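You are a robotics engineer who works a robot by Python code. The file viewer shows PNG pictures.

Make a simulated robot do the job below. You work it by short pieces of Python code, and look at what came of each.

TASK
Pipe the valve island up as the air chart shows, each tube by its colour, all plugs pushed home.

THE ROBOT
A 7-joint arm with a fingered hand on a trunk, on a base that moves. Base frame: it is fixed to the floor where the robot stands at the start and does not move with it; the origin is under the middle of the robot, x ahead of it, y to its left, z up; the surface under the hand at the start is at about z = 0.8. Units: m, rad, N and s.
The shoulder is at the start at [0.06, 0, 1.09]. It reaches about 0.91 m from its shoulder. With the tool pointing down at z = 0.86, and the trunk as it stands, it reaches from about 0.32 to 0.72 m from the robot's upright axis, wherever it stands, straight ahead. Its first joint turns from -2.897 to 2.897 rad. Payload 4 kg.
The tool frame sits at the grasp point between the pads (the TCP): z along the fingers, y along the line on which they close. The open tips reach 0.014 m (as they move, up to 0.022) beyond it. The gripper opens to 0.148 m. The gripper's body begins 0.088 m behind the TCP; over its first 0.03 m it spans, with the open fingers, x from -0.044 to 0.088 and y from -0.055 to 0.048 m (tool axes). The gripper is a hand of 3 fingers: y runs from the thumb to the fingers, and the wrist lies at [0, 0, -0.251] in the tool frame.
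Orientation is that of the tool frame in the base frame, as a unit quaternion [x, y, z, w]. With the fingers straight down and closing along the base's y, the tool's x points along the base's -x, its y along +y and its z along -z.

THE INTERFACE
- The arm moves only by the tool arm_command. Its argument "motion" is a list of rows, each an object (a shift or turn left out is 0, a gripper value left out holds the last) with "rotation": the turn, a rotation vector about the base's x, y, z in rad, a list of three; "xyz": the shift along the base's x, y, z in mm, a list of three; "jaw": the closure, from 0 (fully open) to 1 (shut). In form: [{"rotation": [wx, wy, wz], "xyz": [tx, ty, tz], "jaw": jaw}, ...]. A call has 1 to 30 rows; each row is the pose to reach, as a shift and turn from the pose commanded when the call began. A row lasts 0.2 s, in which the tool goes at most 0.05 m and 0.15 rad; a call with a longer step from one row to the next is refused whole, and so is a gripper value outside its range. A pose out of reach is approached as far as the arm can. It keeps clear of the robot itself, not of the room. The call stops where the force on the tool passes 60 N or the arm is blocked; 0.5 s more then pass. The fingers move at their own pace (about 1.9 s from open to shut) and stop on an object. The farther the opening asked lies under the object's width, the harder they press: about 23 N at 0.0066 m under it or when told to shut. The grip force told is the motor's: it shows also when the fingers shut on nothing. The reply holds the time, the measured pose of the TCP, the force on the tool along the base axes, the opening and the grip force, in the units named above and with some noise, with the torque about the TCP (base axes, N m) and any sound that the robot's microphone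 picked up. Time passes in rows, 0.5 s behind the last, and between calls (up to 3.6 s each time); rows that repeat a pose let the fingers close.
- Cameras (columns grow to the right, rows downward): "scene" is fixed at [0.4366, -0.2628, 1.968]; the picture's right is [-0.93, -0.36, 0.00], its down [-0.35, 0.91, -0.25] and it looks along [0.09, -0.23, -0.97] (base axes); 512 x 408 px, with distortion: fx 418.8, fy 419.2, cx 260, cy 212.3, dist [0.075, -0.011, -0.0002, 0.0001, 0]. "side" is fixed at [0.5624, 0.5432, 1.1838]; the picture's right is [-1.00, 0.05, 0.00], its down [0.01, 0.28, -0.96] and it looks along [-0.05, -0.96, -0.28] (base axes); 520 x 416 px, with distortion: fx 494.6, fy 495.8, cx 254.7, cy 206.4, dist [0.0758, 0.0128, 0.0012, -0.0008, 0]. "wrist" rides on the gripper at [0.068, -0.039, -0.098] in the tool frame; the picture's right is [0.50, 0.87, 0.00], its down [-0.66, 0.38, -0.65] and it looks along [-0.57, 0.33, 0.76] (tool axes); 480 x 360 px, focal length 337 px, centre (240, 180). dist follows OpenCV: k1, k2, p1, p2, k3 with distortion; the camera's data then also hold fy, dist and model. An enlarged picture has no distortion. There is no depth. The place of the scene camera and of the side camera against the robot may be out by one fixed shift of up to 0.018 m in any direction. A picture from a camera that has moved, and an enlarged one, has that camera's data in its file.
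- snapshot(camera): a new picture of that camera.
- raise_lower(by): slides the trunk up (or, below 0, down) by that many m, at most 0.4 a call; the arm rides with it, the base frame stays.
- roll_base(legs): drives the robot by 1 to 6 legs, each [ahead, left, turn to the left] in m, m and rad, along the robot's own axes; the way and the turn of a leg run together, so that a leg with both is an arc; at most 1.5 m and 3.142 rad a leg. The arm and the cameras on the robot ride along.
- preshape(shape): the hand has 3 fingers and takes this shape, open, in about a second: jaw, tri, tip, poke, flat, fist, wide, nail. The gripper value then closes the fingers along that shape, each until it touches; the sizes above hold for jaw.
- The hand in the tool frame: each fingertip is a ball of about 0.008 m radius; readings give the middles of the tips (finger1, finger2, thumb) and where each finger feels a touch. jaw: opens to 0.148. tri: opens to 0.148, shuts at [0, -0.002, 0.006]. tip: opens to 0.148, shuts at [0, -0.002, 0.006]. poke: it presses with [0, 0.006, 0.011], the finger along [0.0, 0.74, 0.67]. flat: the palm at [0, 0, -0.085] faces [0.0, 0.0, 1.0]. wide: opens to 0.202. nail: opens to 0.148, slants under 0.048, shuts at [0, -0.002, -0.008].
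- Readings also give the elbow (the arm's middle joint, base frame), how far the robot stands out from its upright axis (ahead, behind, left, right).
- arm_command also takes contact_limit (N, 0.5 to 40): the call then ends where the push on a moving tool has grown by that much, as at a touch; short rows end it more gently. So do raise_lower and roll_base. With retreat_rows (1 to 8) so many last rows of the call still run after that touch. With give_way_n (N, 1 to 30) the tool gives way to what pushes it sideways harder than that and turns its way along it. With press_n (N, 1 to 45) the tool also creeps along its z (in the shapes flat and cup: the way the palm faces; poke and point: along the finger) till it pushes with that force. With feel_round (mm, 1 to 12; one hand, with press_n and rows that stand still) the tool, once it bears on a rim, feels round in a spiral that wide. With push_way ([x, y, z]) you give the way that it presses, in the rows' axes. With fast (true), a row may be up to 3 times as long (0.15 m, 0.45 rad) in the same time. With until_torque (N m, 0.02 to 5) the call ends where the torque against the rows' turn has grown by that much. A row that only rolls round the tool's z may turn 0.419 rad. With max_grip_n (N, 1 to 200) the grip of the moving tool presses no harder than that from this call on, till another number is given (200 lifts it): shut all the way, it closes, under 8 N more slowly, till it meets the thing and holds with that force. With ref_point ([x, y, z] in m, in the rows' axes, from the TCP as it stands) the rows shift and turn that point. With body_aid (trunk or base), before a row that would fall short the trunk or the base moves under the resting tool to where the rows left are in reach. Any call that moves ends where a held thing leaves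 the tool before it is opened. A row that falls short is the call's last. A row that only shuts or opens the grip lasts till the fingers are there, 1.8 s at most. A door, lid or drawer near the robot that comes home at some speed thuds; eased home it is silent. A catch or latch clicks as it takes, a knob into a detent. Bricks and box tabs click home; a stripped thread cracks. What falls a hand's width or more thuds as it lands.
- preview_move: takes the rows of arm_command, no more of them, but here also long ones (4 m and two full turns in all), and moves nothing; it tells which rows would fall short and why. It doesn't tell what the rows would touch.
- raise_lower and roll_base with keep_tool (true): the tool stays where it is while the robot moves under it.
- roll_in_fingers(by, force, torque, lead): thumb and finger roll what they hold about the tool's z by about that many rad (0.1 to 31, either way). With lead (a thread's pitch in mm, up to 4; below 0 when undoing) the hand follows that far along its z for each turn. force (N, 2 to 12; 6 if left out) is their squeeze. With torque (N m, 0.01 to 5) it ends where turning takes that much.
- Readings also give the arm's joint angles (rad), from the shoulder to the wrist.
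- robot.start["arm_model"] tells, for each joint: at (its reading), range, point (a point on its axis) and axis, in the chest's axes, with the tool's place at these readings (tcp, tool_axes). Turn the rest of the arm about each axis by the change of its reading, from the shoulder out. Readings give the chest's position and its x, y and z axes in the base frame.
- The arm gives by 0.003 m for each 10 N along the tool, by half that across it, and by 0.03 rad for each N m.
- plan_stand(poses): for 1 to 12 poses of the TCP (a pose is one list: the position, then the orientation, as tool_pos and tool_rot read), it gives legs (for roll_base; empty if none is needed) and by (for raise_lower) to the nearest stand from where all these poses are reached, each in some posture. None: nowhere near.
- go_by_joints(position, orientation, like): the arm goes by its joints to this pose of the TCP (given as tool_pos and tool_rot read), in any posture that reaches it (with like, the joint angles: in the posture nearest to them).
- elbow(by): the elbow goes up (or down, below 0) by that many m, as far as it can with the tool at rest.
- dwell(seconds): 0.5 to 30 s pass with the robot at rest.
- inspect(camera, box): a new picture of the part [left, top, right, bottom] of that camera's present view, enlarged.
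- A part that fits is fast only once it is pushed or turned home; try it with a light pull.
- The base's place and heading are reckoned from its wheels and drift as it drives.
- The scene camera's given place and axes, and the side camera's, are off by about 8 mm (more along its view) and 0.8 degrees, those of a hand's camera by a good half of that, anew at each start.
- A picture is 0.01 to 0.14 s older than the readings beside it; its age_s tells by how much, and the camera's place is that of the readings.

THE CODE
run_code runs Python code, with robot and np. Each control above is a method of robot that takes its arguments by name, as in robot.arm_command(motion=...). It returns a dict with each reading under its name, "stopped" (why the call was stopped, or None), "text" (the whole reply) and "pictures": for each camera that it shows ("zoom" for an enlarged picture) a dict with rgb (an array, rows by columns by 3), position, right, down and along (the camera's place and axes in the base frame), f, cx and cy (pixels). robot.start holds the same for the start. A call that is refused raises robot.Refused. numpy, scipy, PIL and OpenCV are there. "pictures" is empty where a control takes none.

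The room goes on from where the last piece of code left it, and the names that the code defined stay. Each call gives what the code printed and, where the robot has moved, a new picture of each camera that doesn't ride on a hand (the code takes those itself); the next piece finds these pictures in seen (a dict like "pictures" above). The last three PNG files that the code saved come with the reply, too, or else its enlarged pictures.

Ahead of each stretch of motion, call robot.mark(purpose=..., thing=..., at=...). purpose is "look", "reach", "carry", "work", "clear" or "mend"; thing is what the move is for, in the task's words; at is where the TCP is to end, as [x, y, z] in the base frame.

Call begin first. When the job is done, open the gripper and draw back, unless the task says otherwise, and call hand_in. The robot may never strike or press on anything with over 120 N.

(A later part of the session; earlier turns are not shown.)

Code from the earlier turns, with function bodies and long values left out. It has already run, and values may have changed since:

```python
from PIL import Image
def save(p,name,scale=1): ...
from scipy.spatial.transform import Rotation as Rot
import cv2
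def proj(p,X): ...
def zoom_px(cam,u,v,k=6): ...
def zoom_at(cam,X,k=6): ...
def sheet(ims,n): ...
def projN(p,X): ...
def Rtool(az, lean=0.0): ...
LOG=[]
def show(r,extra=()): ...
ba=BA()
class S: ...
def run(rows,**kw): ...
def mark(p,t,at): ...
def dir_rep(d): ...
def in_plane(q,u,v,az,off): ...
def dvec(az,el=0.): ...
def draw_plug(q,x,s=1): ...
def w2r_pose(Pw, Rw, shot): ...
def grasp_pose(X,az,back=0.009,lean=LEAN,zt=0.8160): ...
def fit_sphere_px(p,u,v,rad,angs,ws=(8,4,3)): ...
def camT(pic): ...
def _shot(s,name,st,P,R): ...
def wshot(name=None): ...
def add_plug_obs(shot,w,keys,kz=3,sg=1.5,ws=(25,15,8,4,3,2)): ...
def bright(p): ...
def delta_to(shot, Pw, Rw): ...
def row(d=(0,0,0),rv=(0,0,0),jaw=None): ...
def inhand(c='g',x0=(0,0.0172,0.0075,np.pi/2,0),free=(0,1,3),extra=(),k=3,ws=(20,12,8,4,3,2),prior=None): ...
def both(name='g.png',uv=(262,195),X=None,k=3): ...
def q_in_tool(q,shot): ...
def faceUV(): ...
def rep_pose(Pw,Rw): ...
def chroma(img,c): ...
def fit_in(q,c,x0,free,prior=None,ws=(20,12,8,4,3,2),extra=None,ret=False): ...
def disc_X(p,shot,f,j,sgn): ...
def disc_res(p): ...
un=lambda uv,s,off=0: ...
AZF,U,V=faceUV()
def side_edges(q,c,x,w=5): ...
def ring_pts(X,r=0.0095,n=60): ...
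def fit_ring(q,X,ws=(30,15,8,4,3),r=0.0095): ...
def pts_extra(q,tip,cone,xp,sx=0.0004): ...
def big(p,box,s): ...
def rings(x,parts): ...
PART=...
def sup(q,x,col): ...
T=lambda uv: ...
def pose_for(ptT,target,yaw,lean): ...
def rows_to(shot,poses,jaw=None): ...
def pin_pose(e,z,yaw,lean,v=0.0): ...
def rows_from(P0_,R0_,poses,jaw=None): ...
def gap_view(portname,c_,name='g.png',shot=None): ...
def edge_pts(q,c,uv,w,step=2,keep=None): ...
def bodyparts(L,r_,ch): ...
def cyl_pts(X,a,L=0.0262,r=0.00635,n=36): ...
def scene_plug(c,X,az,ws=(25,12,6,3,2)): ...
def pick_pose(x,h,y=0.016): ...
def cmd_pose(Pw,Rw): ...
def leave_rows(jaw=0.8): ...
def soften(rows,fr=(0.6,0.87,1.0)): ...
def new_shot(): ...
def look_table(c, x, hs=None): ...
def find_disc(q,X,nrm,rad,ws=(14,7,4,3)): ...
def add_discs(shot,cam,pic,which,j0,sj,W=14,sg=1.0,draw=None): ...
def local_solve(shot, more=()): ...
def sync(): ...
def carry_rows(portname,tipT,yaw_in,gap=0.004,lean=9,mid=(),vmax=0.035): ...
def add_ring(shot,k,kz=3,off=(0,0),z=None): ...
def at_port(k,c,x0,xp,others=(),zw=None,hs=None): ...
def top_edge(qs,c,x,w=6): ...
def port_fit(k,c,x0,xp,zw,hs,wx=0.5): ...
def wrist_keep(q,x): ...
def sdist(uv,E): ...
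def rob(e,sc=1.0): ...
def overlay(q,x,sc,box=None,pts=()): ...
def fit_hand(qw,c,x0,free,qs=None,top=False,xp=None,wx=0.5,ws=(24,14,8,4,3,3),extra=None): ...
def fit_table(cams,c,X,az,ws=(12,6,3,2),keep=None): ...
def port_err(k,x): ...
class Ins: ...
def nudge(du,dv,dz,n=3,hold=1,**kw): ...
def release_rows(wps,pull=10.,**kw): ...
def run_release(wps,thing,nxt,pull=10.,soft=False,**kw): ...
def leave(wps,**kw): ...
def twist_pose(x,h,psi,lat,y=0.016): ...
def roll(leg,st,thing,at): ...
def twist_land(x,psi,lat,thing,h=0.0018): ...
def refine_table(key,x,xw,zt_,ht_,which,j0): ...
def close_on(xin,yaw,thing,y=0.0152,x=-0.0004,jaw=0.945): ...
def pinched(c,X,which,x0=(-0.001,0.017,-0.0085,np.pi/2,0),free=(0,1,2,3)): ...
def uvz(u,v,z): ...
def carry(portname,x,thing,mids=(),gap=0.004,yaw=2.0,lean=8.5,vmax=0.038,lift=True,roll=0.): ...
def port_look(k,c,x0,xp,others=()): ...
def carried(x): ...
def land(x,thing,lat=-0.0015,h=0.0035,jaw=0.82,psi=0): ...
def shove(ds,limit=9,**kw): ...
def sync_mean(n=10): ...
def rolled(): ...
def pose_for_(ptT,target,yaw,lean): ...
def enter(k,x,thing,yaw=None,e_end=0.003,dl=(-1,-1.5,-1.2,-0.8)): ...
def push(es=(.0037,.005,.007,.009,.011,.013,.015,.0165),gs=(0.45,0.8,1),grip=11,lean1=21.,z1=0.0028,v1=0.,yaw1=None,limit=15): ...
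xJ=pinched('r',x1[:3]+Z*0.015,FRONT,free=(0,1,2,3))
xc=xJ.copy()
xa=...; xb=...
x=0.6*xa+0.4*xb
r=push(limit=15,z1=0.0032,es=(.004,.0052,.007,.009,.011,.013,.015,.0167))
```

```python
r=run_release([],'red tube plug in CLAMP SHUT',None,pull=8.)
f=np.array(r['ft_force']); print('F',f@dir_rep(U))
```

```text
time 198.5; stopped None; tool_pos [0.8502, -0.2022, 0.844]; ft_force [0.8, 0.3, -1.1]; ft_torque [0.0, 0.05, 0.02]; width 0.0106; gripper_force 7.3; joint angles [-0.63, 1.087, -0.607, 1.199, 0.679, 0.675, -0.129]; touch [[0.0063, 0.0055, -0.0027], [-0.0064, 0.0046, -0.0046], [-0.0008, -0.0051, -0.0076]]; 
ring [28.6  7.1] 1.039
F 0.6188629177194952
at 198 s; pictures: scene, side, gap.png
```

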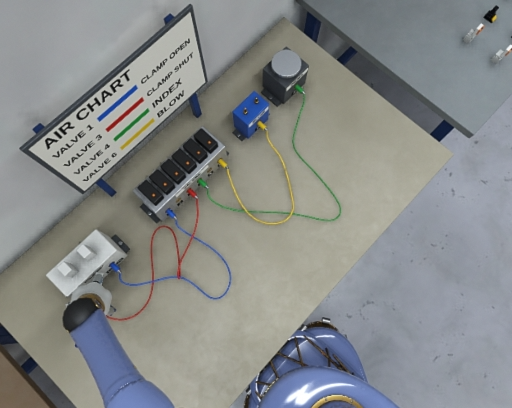

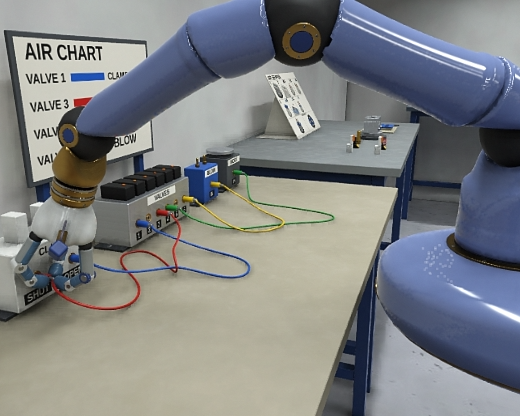

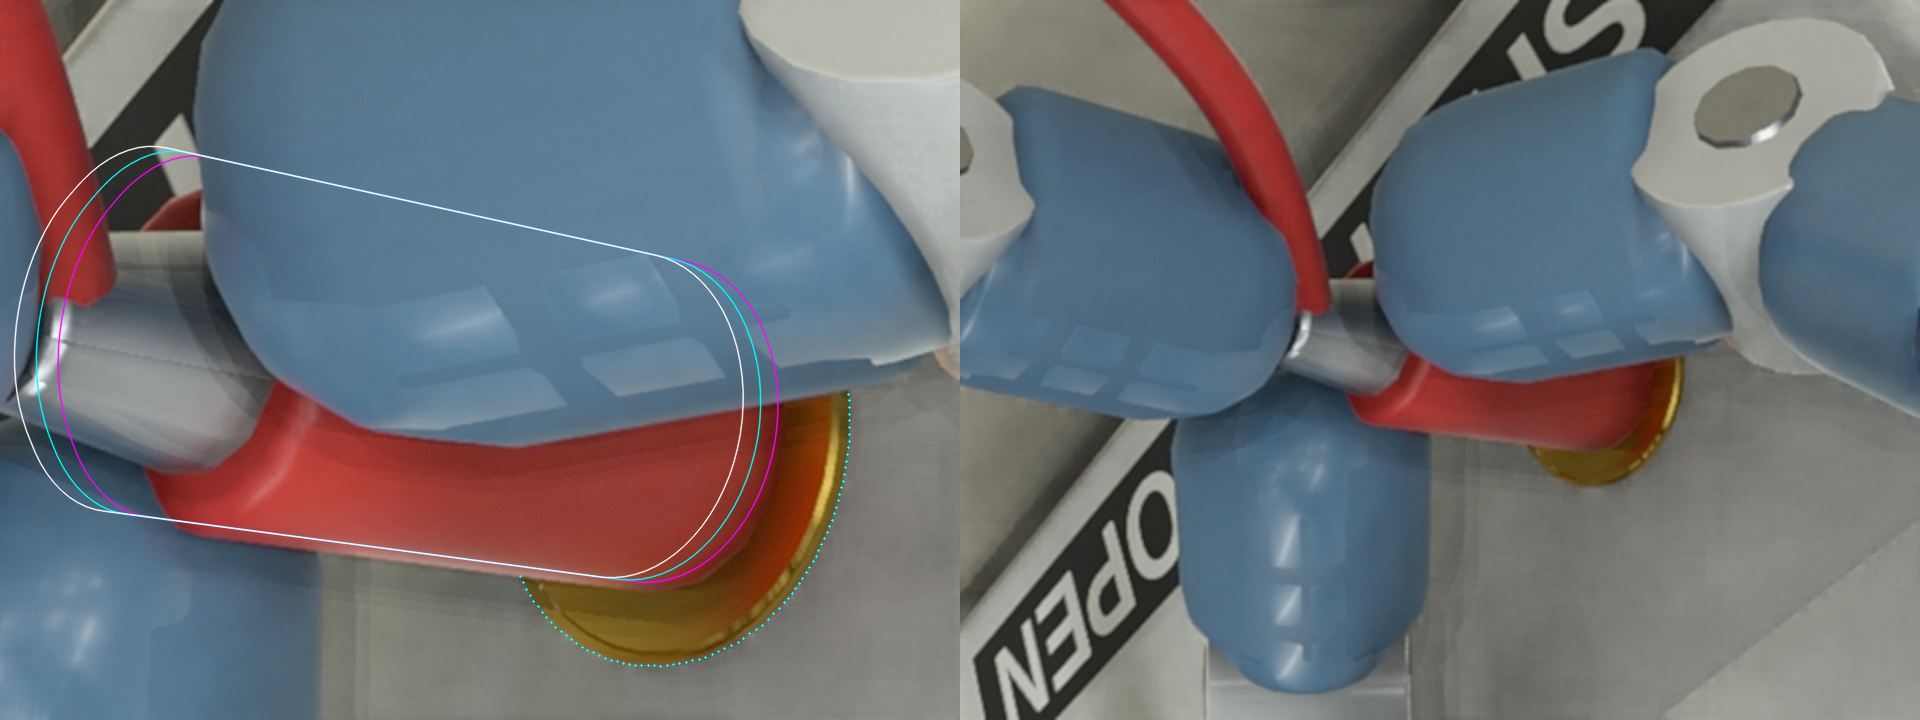

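```python
Rv=Rtool(AZF+np.radians(3.5),np.radians(8)); Pe,Re=cmd_pose(uvz(0.66,0.14,1.02),Rv); rv=(Re*S.R.inv()).as_rotvec()
rows=leave([(cmd_pose(uvz(0.775,0.145,0.935),Rv)[0],Rot.from_rotvec(rv*0.3)*S.R,0.62),(Pe,Re,0.0)],jmax=0.12); print(len(rows),robot.preview_move(motion=rows)['text'])
mark('clear','red tube plug in CLAMP SHUT',Pe)
r=run(rows,max_grip_n=200); show(r,['touch'])
ims=[]
for k in ('shut','open','v1','v3','v4','v6','blow','index'):
    h=zoom_at('side',ba.pt(k)-U*0.015,k=6); q=ba.cam('side',h); im=np.asarray(h['rgb']).copy(); u,v=proj(q,ba.pt(k)-U*0.015)
    f=q['f']/np.linalg.norm(ba.pt(k)-q['position'])*0.036
    l,t=int(u-f),int(v-f*0.8); sc=480/(2*f)
    M=np.array([[sc,0,-(u-f)*sc],[0,sc,-(v-0.8*f)*sc]]); im=cv2.warpAffine(im,M,(480,384),flags=cv2.INTER_CUBIC)
    uv=projN(q,rings(np.r_[ba.pt(k)-U*0.013,AZF,0],PART['body']))@M[:,:2].T+M[:,2]
    cv2.polylines(im,[cv2.convexHull(np.round(uv*8).astype(np.int32))],True,(255,0,255),1,cv2.LINE_AA,3); cv2.putText(im,k,(8,24),0,0.8,(255,255,255),2); ims.append(im)
Image.fromarray(sheet(ims,4)).save('g.png')
save(zoom_px('side',150,200,k=1.8),'a.png',2.5); save(zoom_px('scene',195,190,k=1.4),'b.png',2.5)
```

```text
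12 every row is in reach
fingertips at the last pose, as now bent (base frame): [[0.681, -0.123, 1.029], [0.671, -0.145, 1.029], [0.66, -0.128, 1.029]]
time 202.0; stopped None; tool_pos [0.6743, -0.1315, 1.0195]; ft_force [-0.3, -0.7, 0.0]; ft_torque [-0.01, 0.06, 0.0]; width 0.1034; gripper_force 0.1; joint angles [-1.037, 0.501, -0.864, 1.693, 0.417, 1.002, -0.012]; touch None;
at 202 s; pictures: scene, side, g.png, a.png, b.png
```

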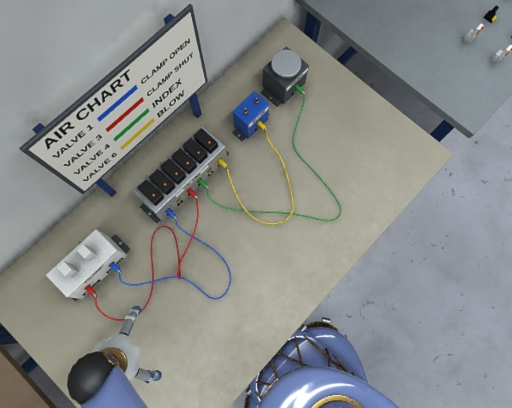

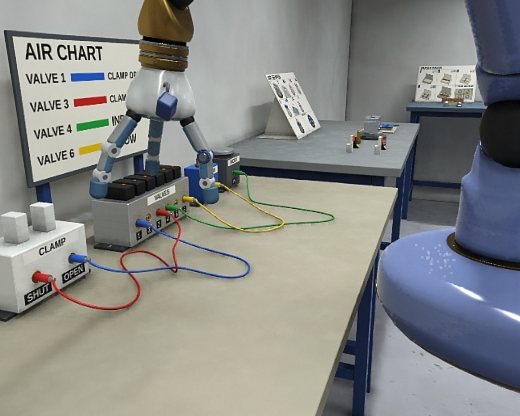

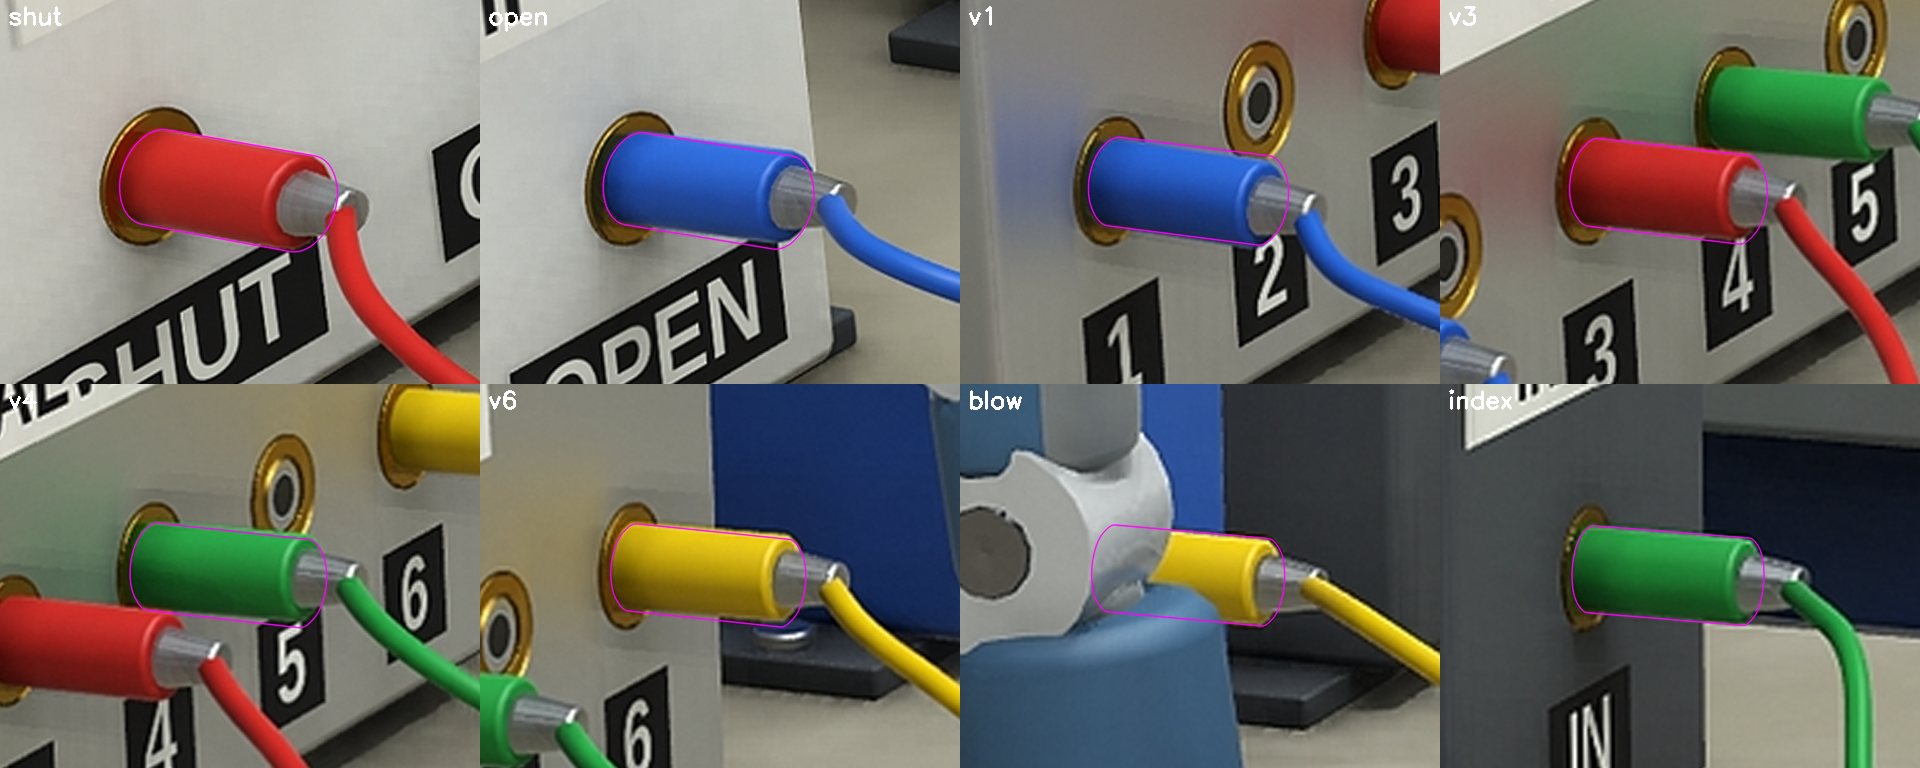

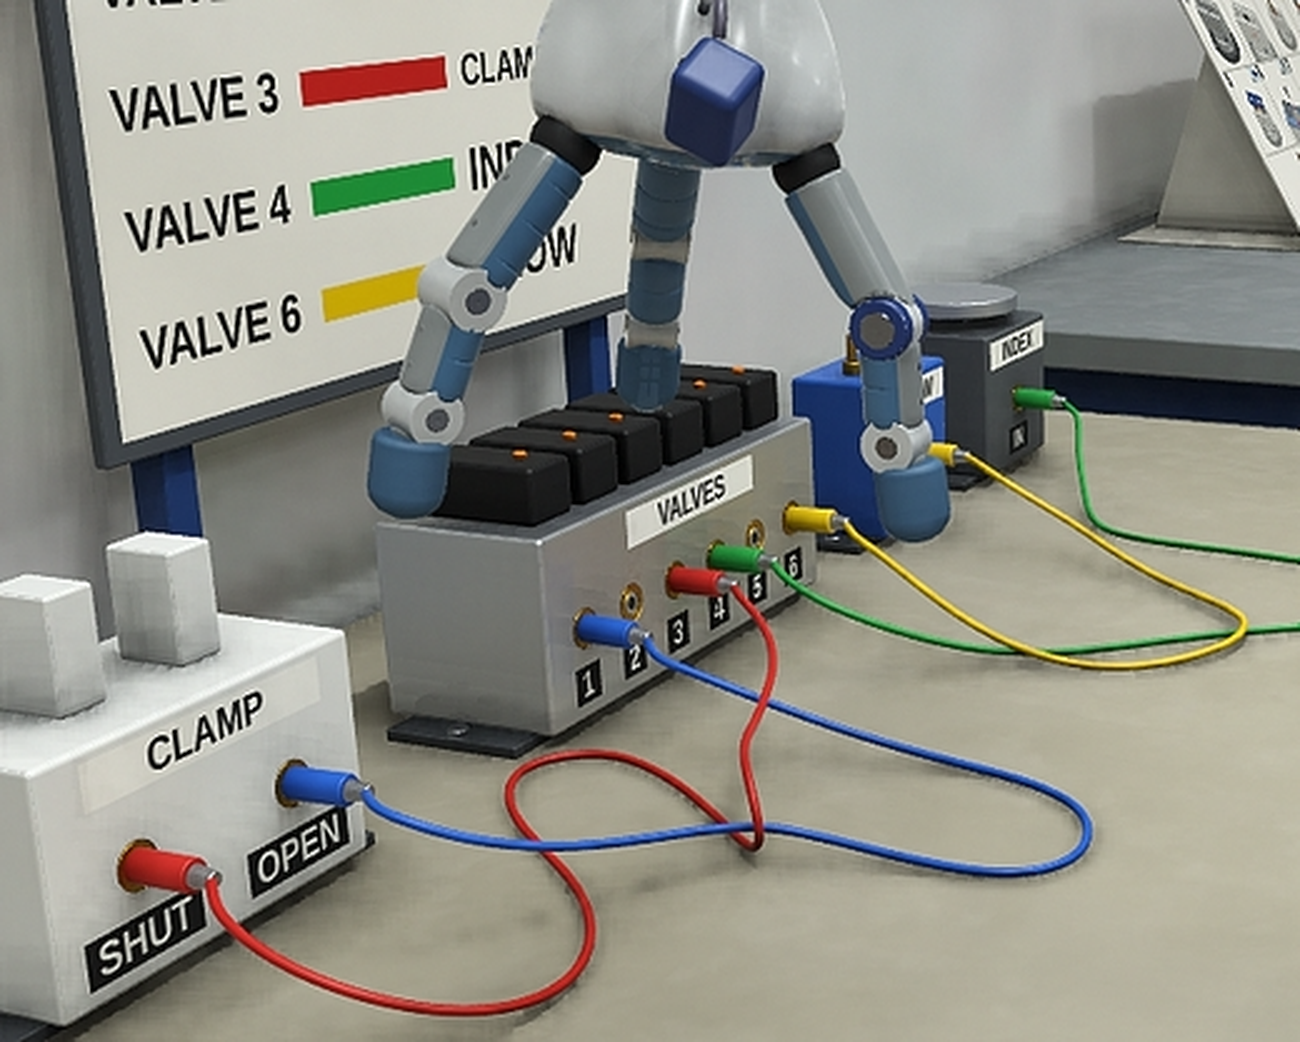

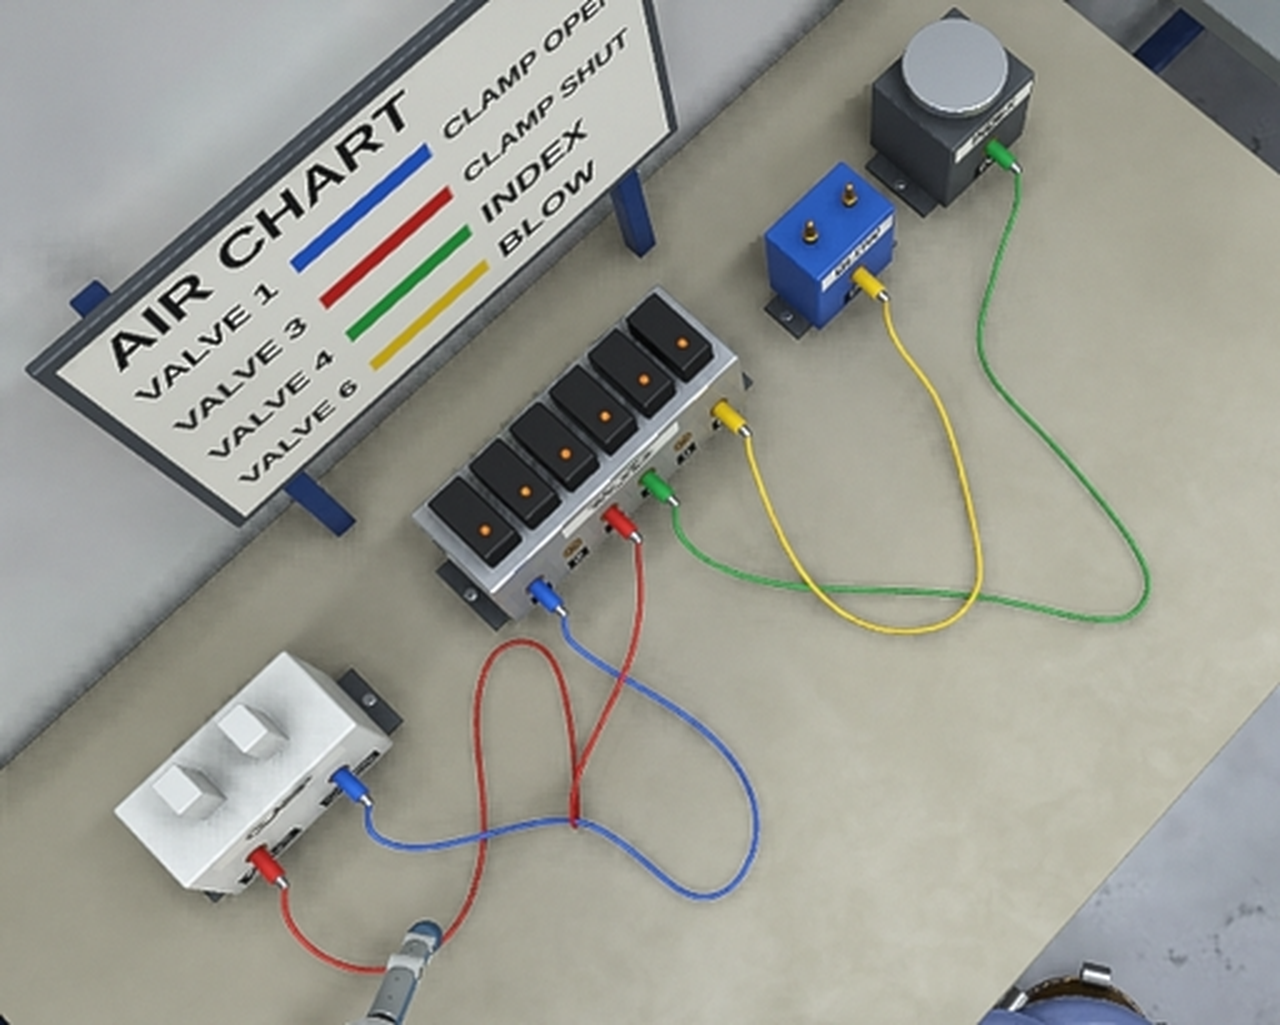

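```python
save(zoom_px('side',172,262,k=6),'a.png',1.6); save(zoom_at('scene',ba.pt('blow')-U*0.015),'b.png',1.6); print(S.r['width'], [l for r_ in LOG for l in r_['text'].split('\n') if 'heard' in l], max(np.linalg.norm(r_['ft_force']) for r_ in LOG if 'ft_force' in r_))
```

```text
0.1034 ['heard: snap', 'heard: snap', 'heard: snap', 'heard: snap', 'heard: snap', 'heard: snap', 'heard: snap', 'heard: snap'] 18.113806888669206
at 202 s; pictures: a.png, b.png
```

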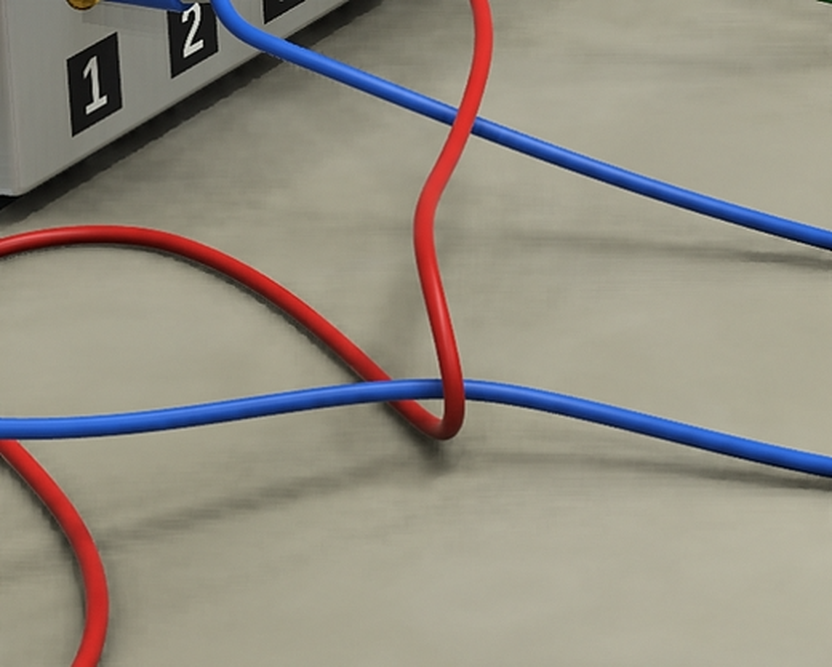

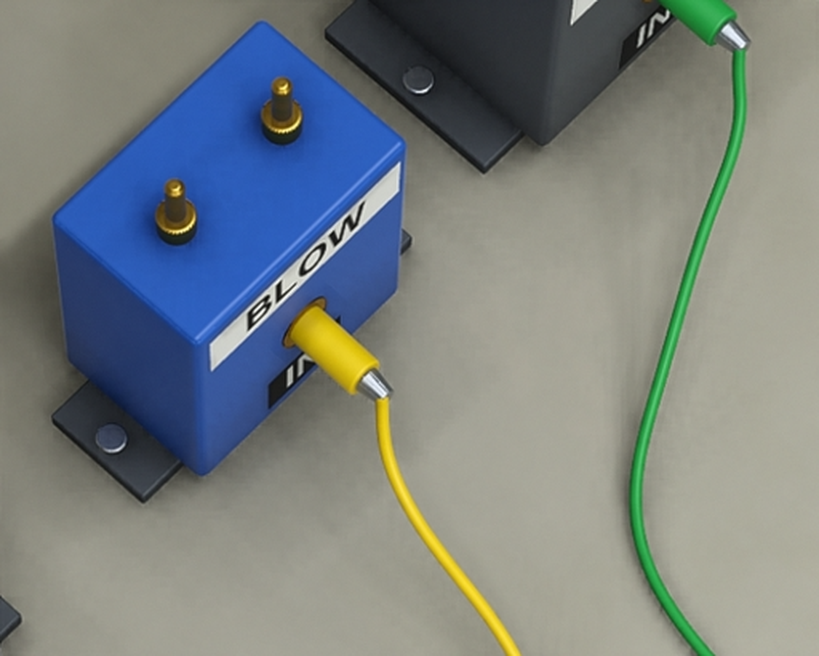

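Request:
hand_in()

```text
Handed in.
```

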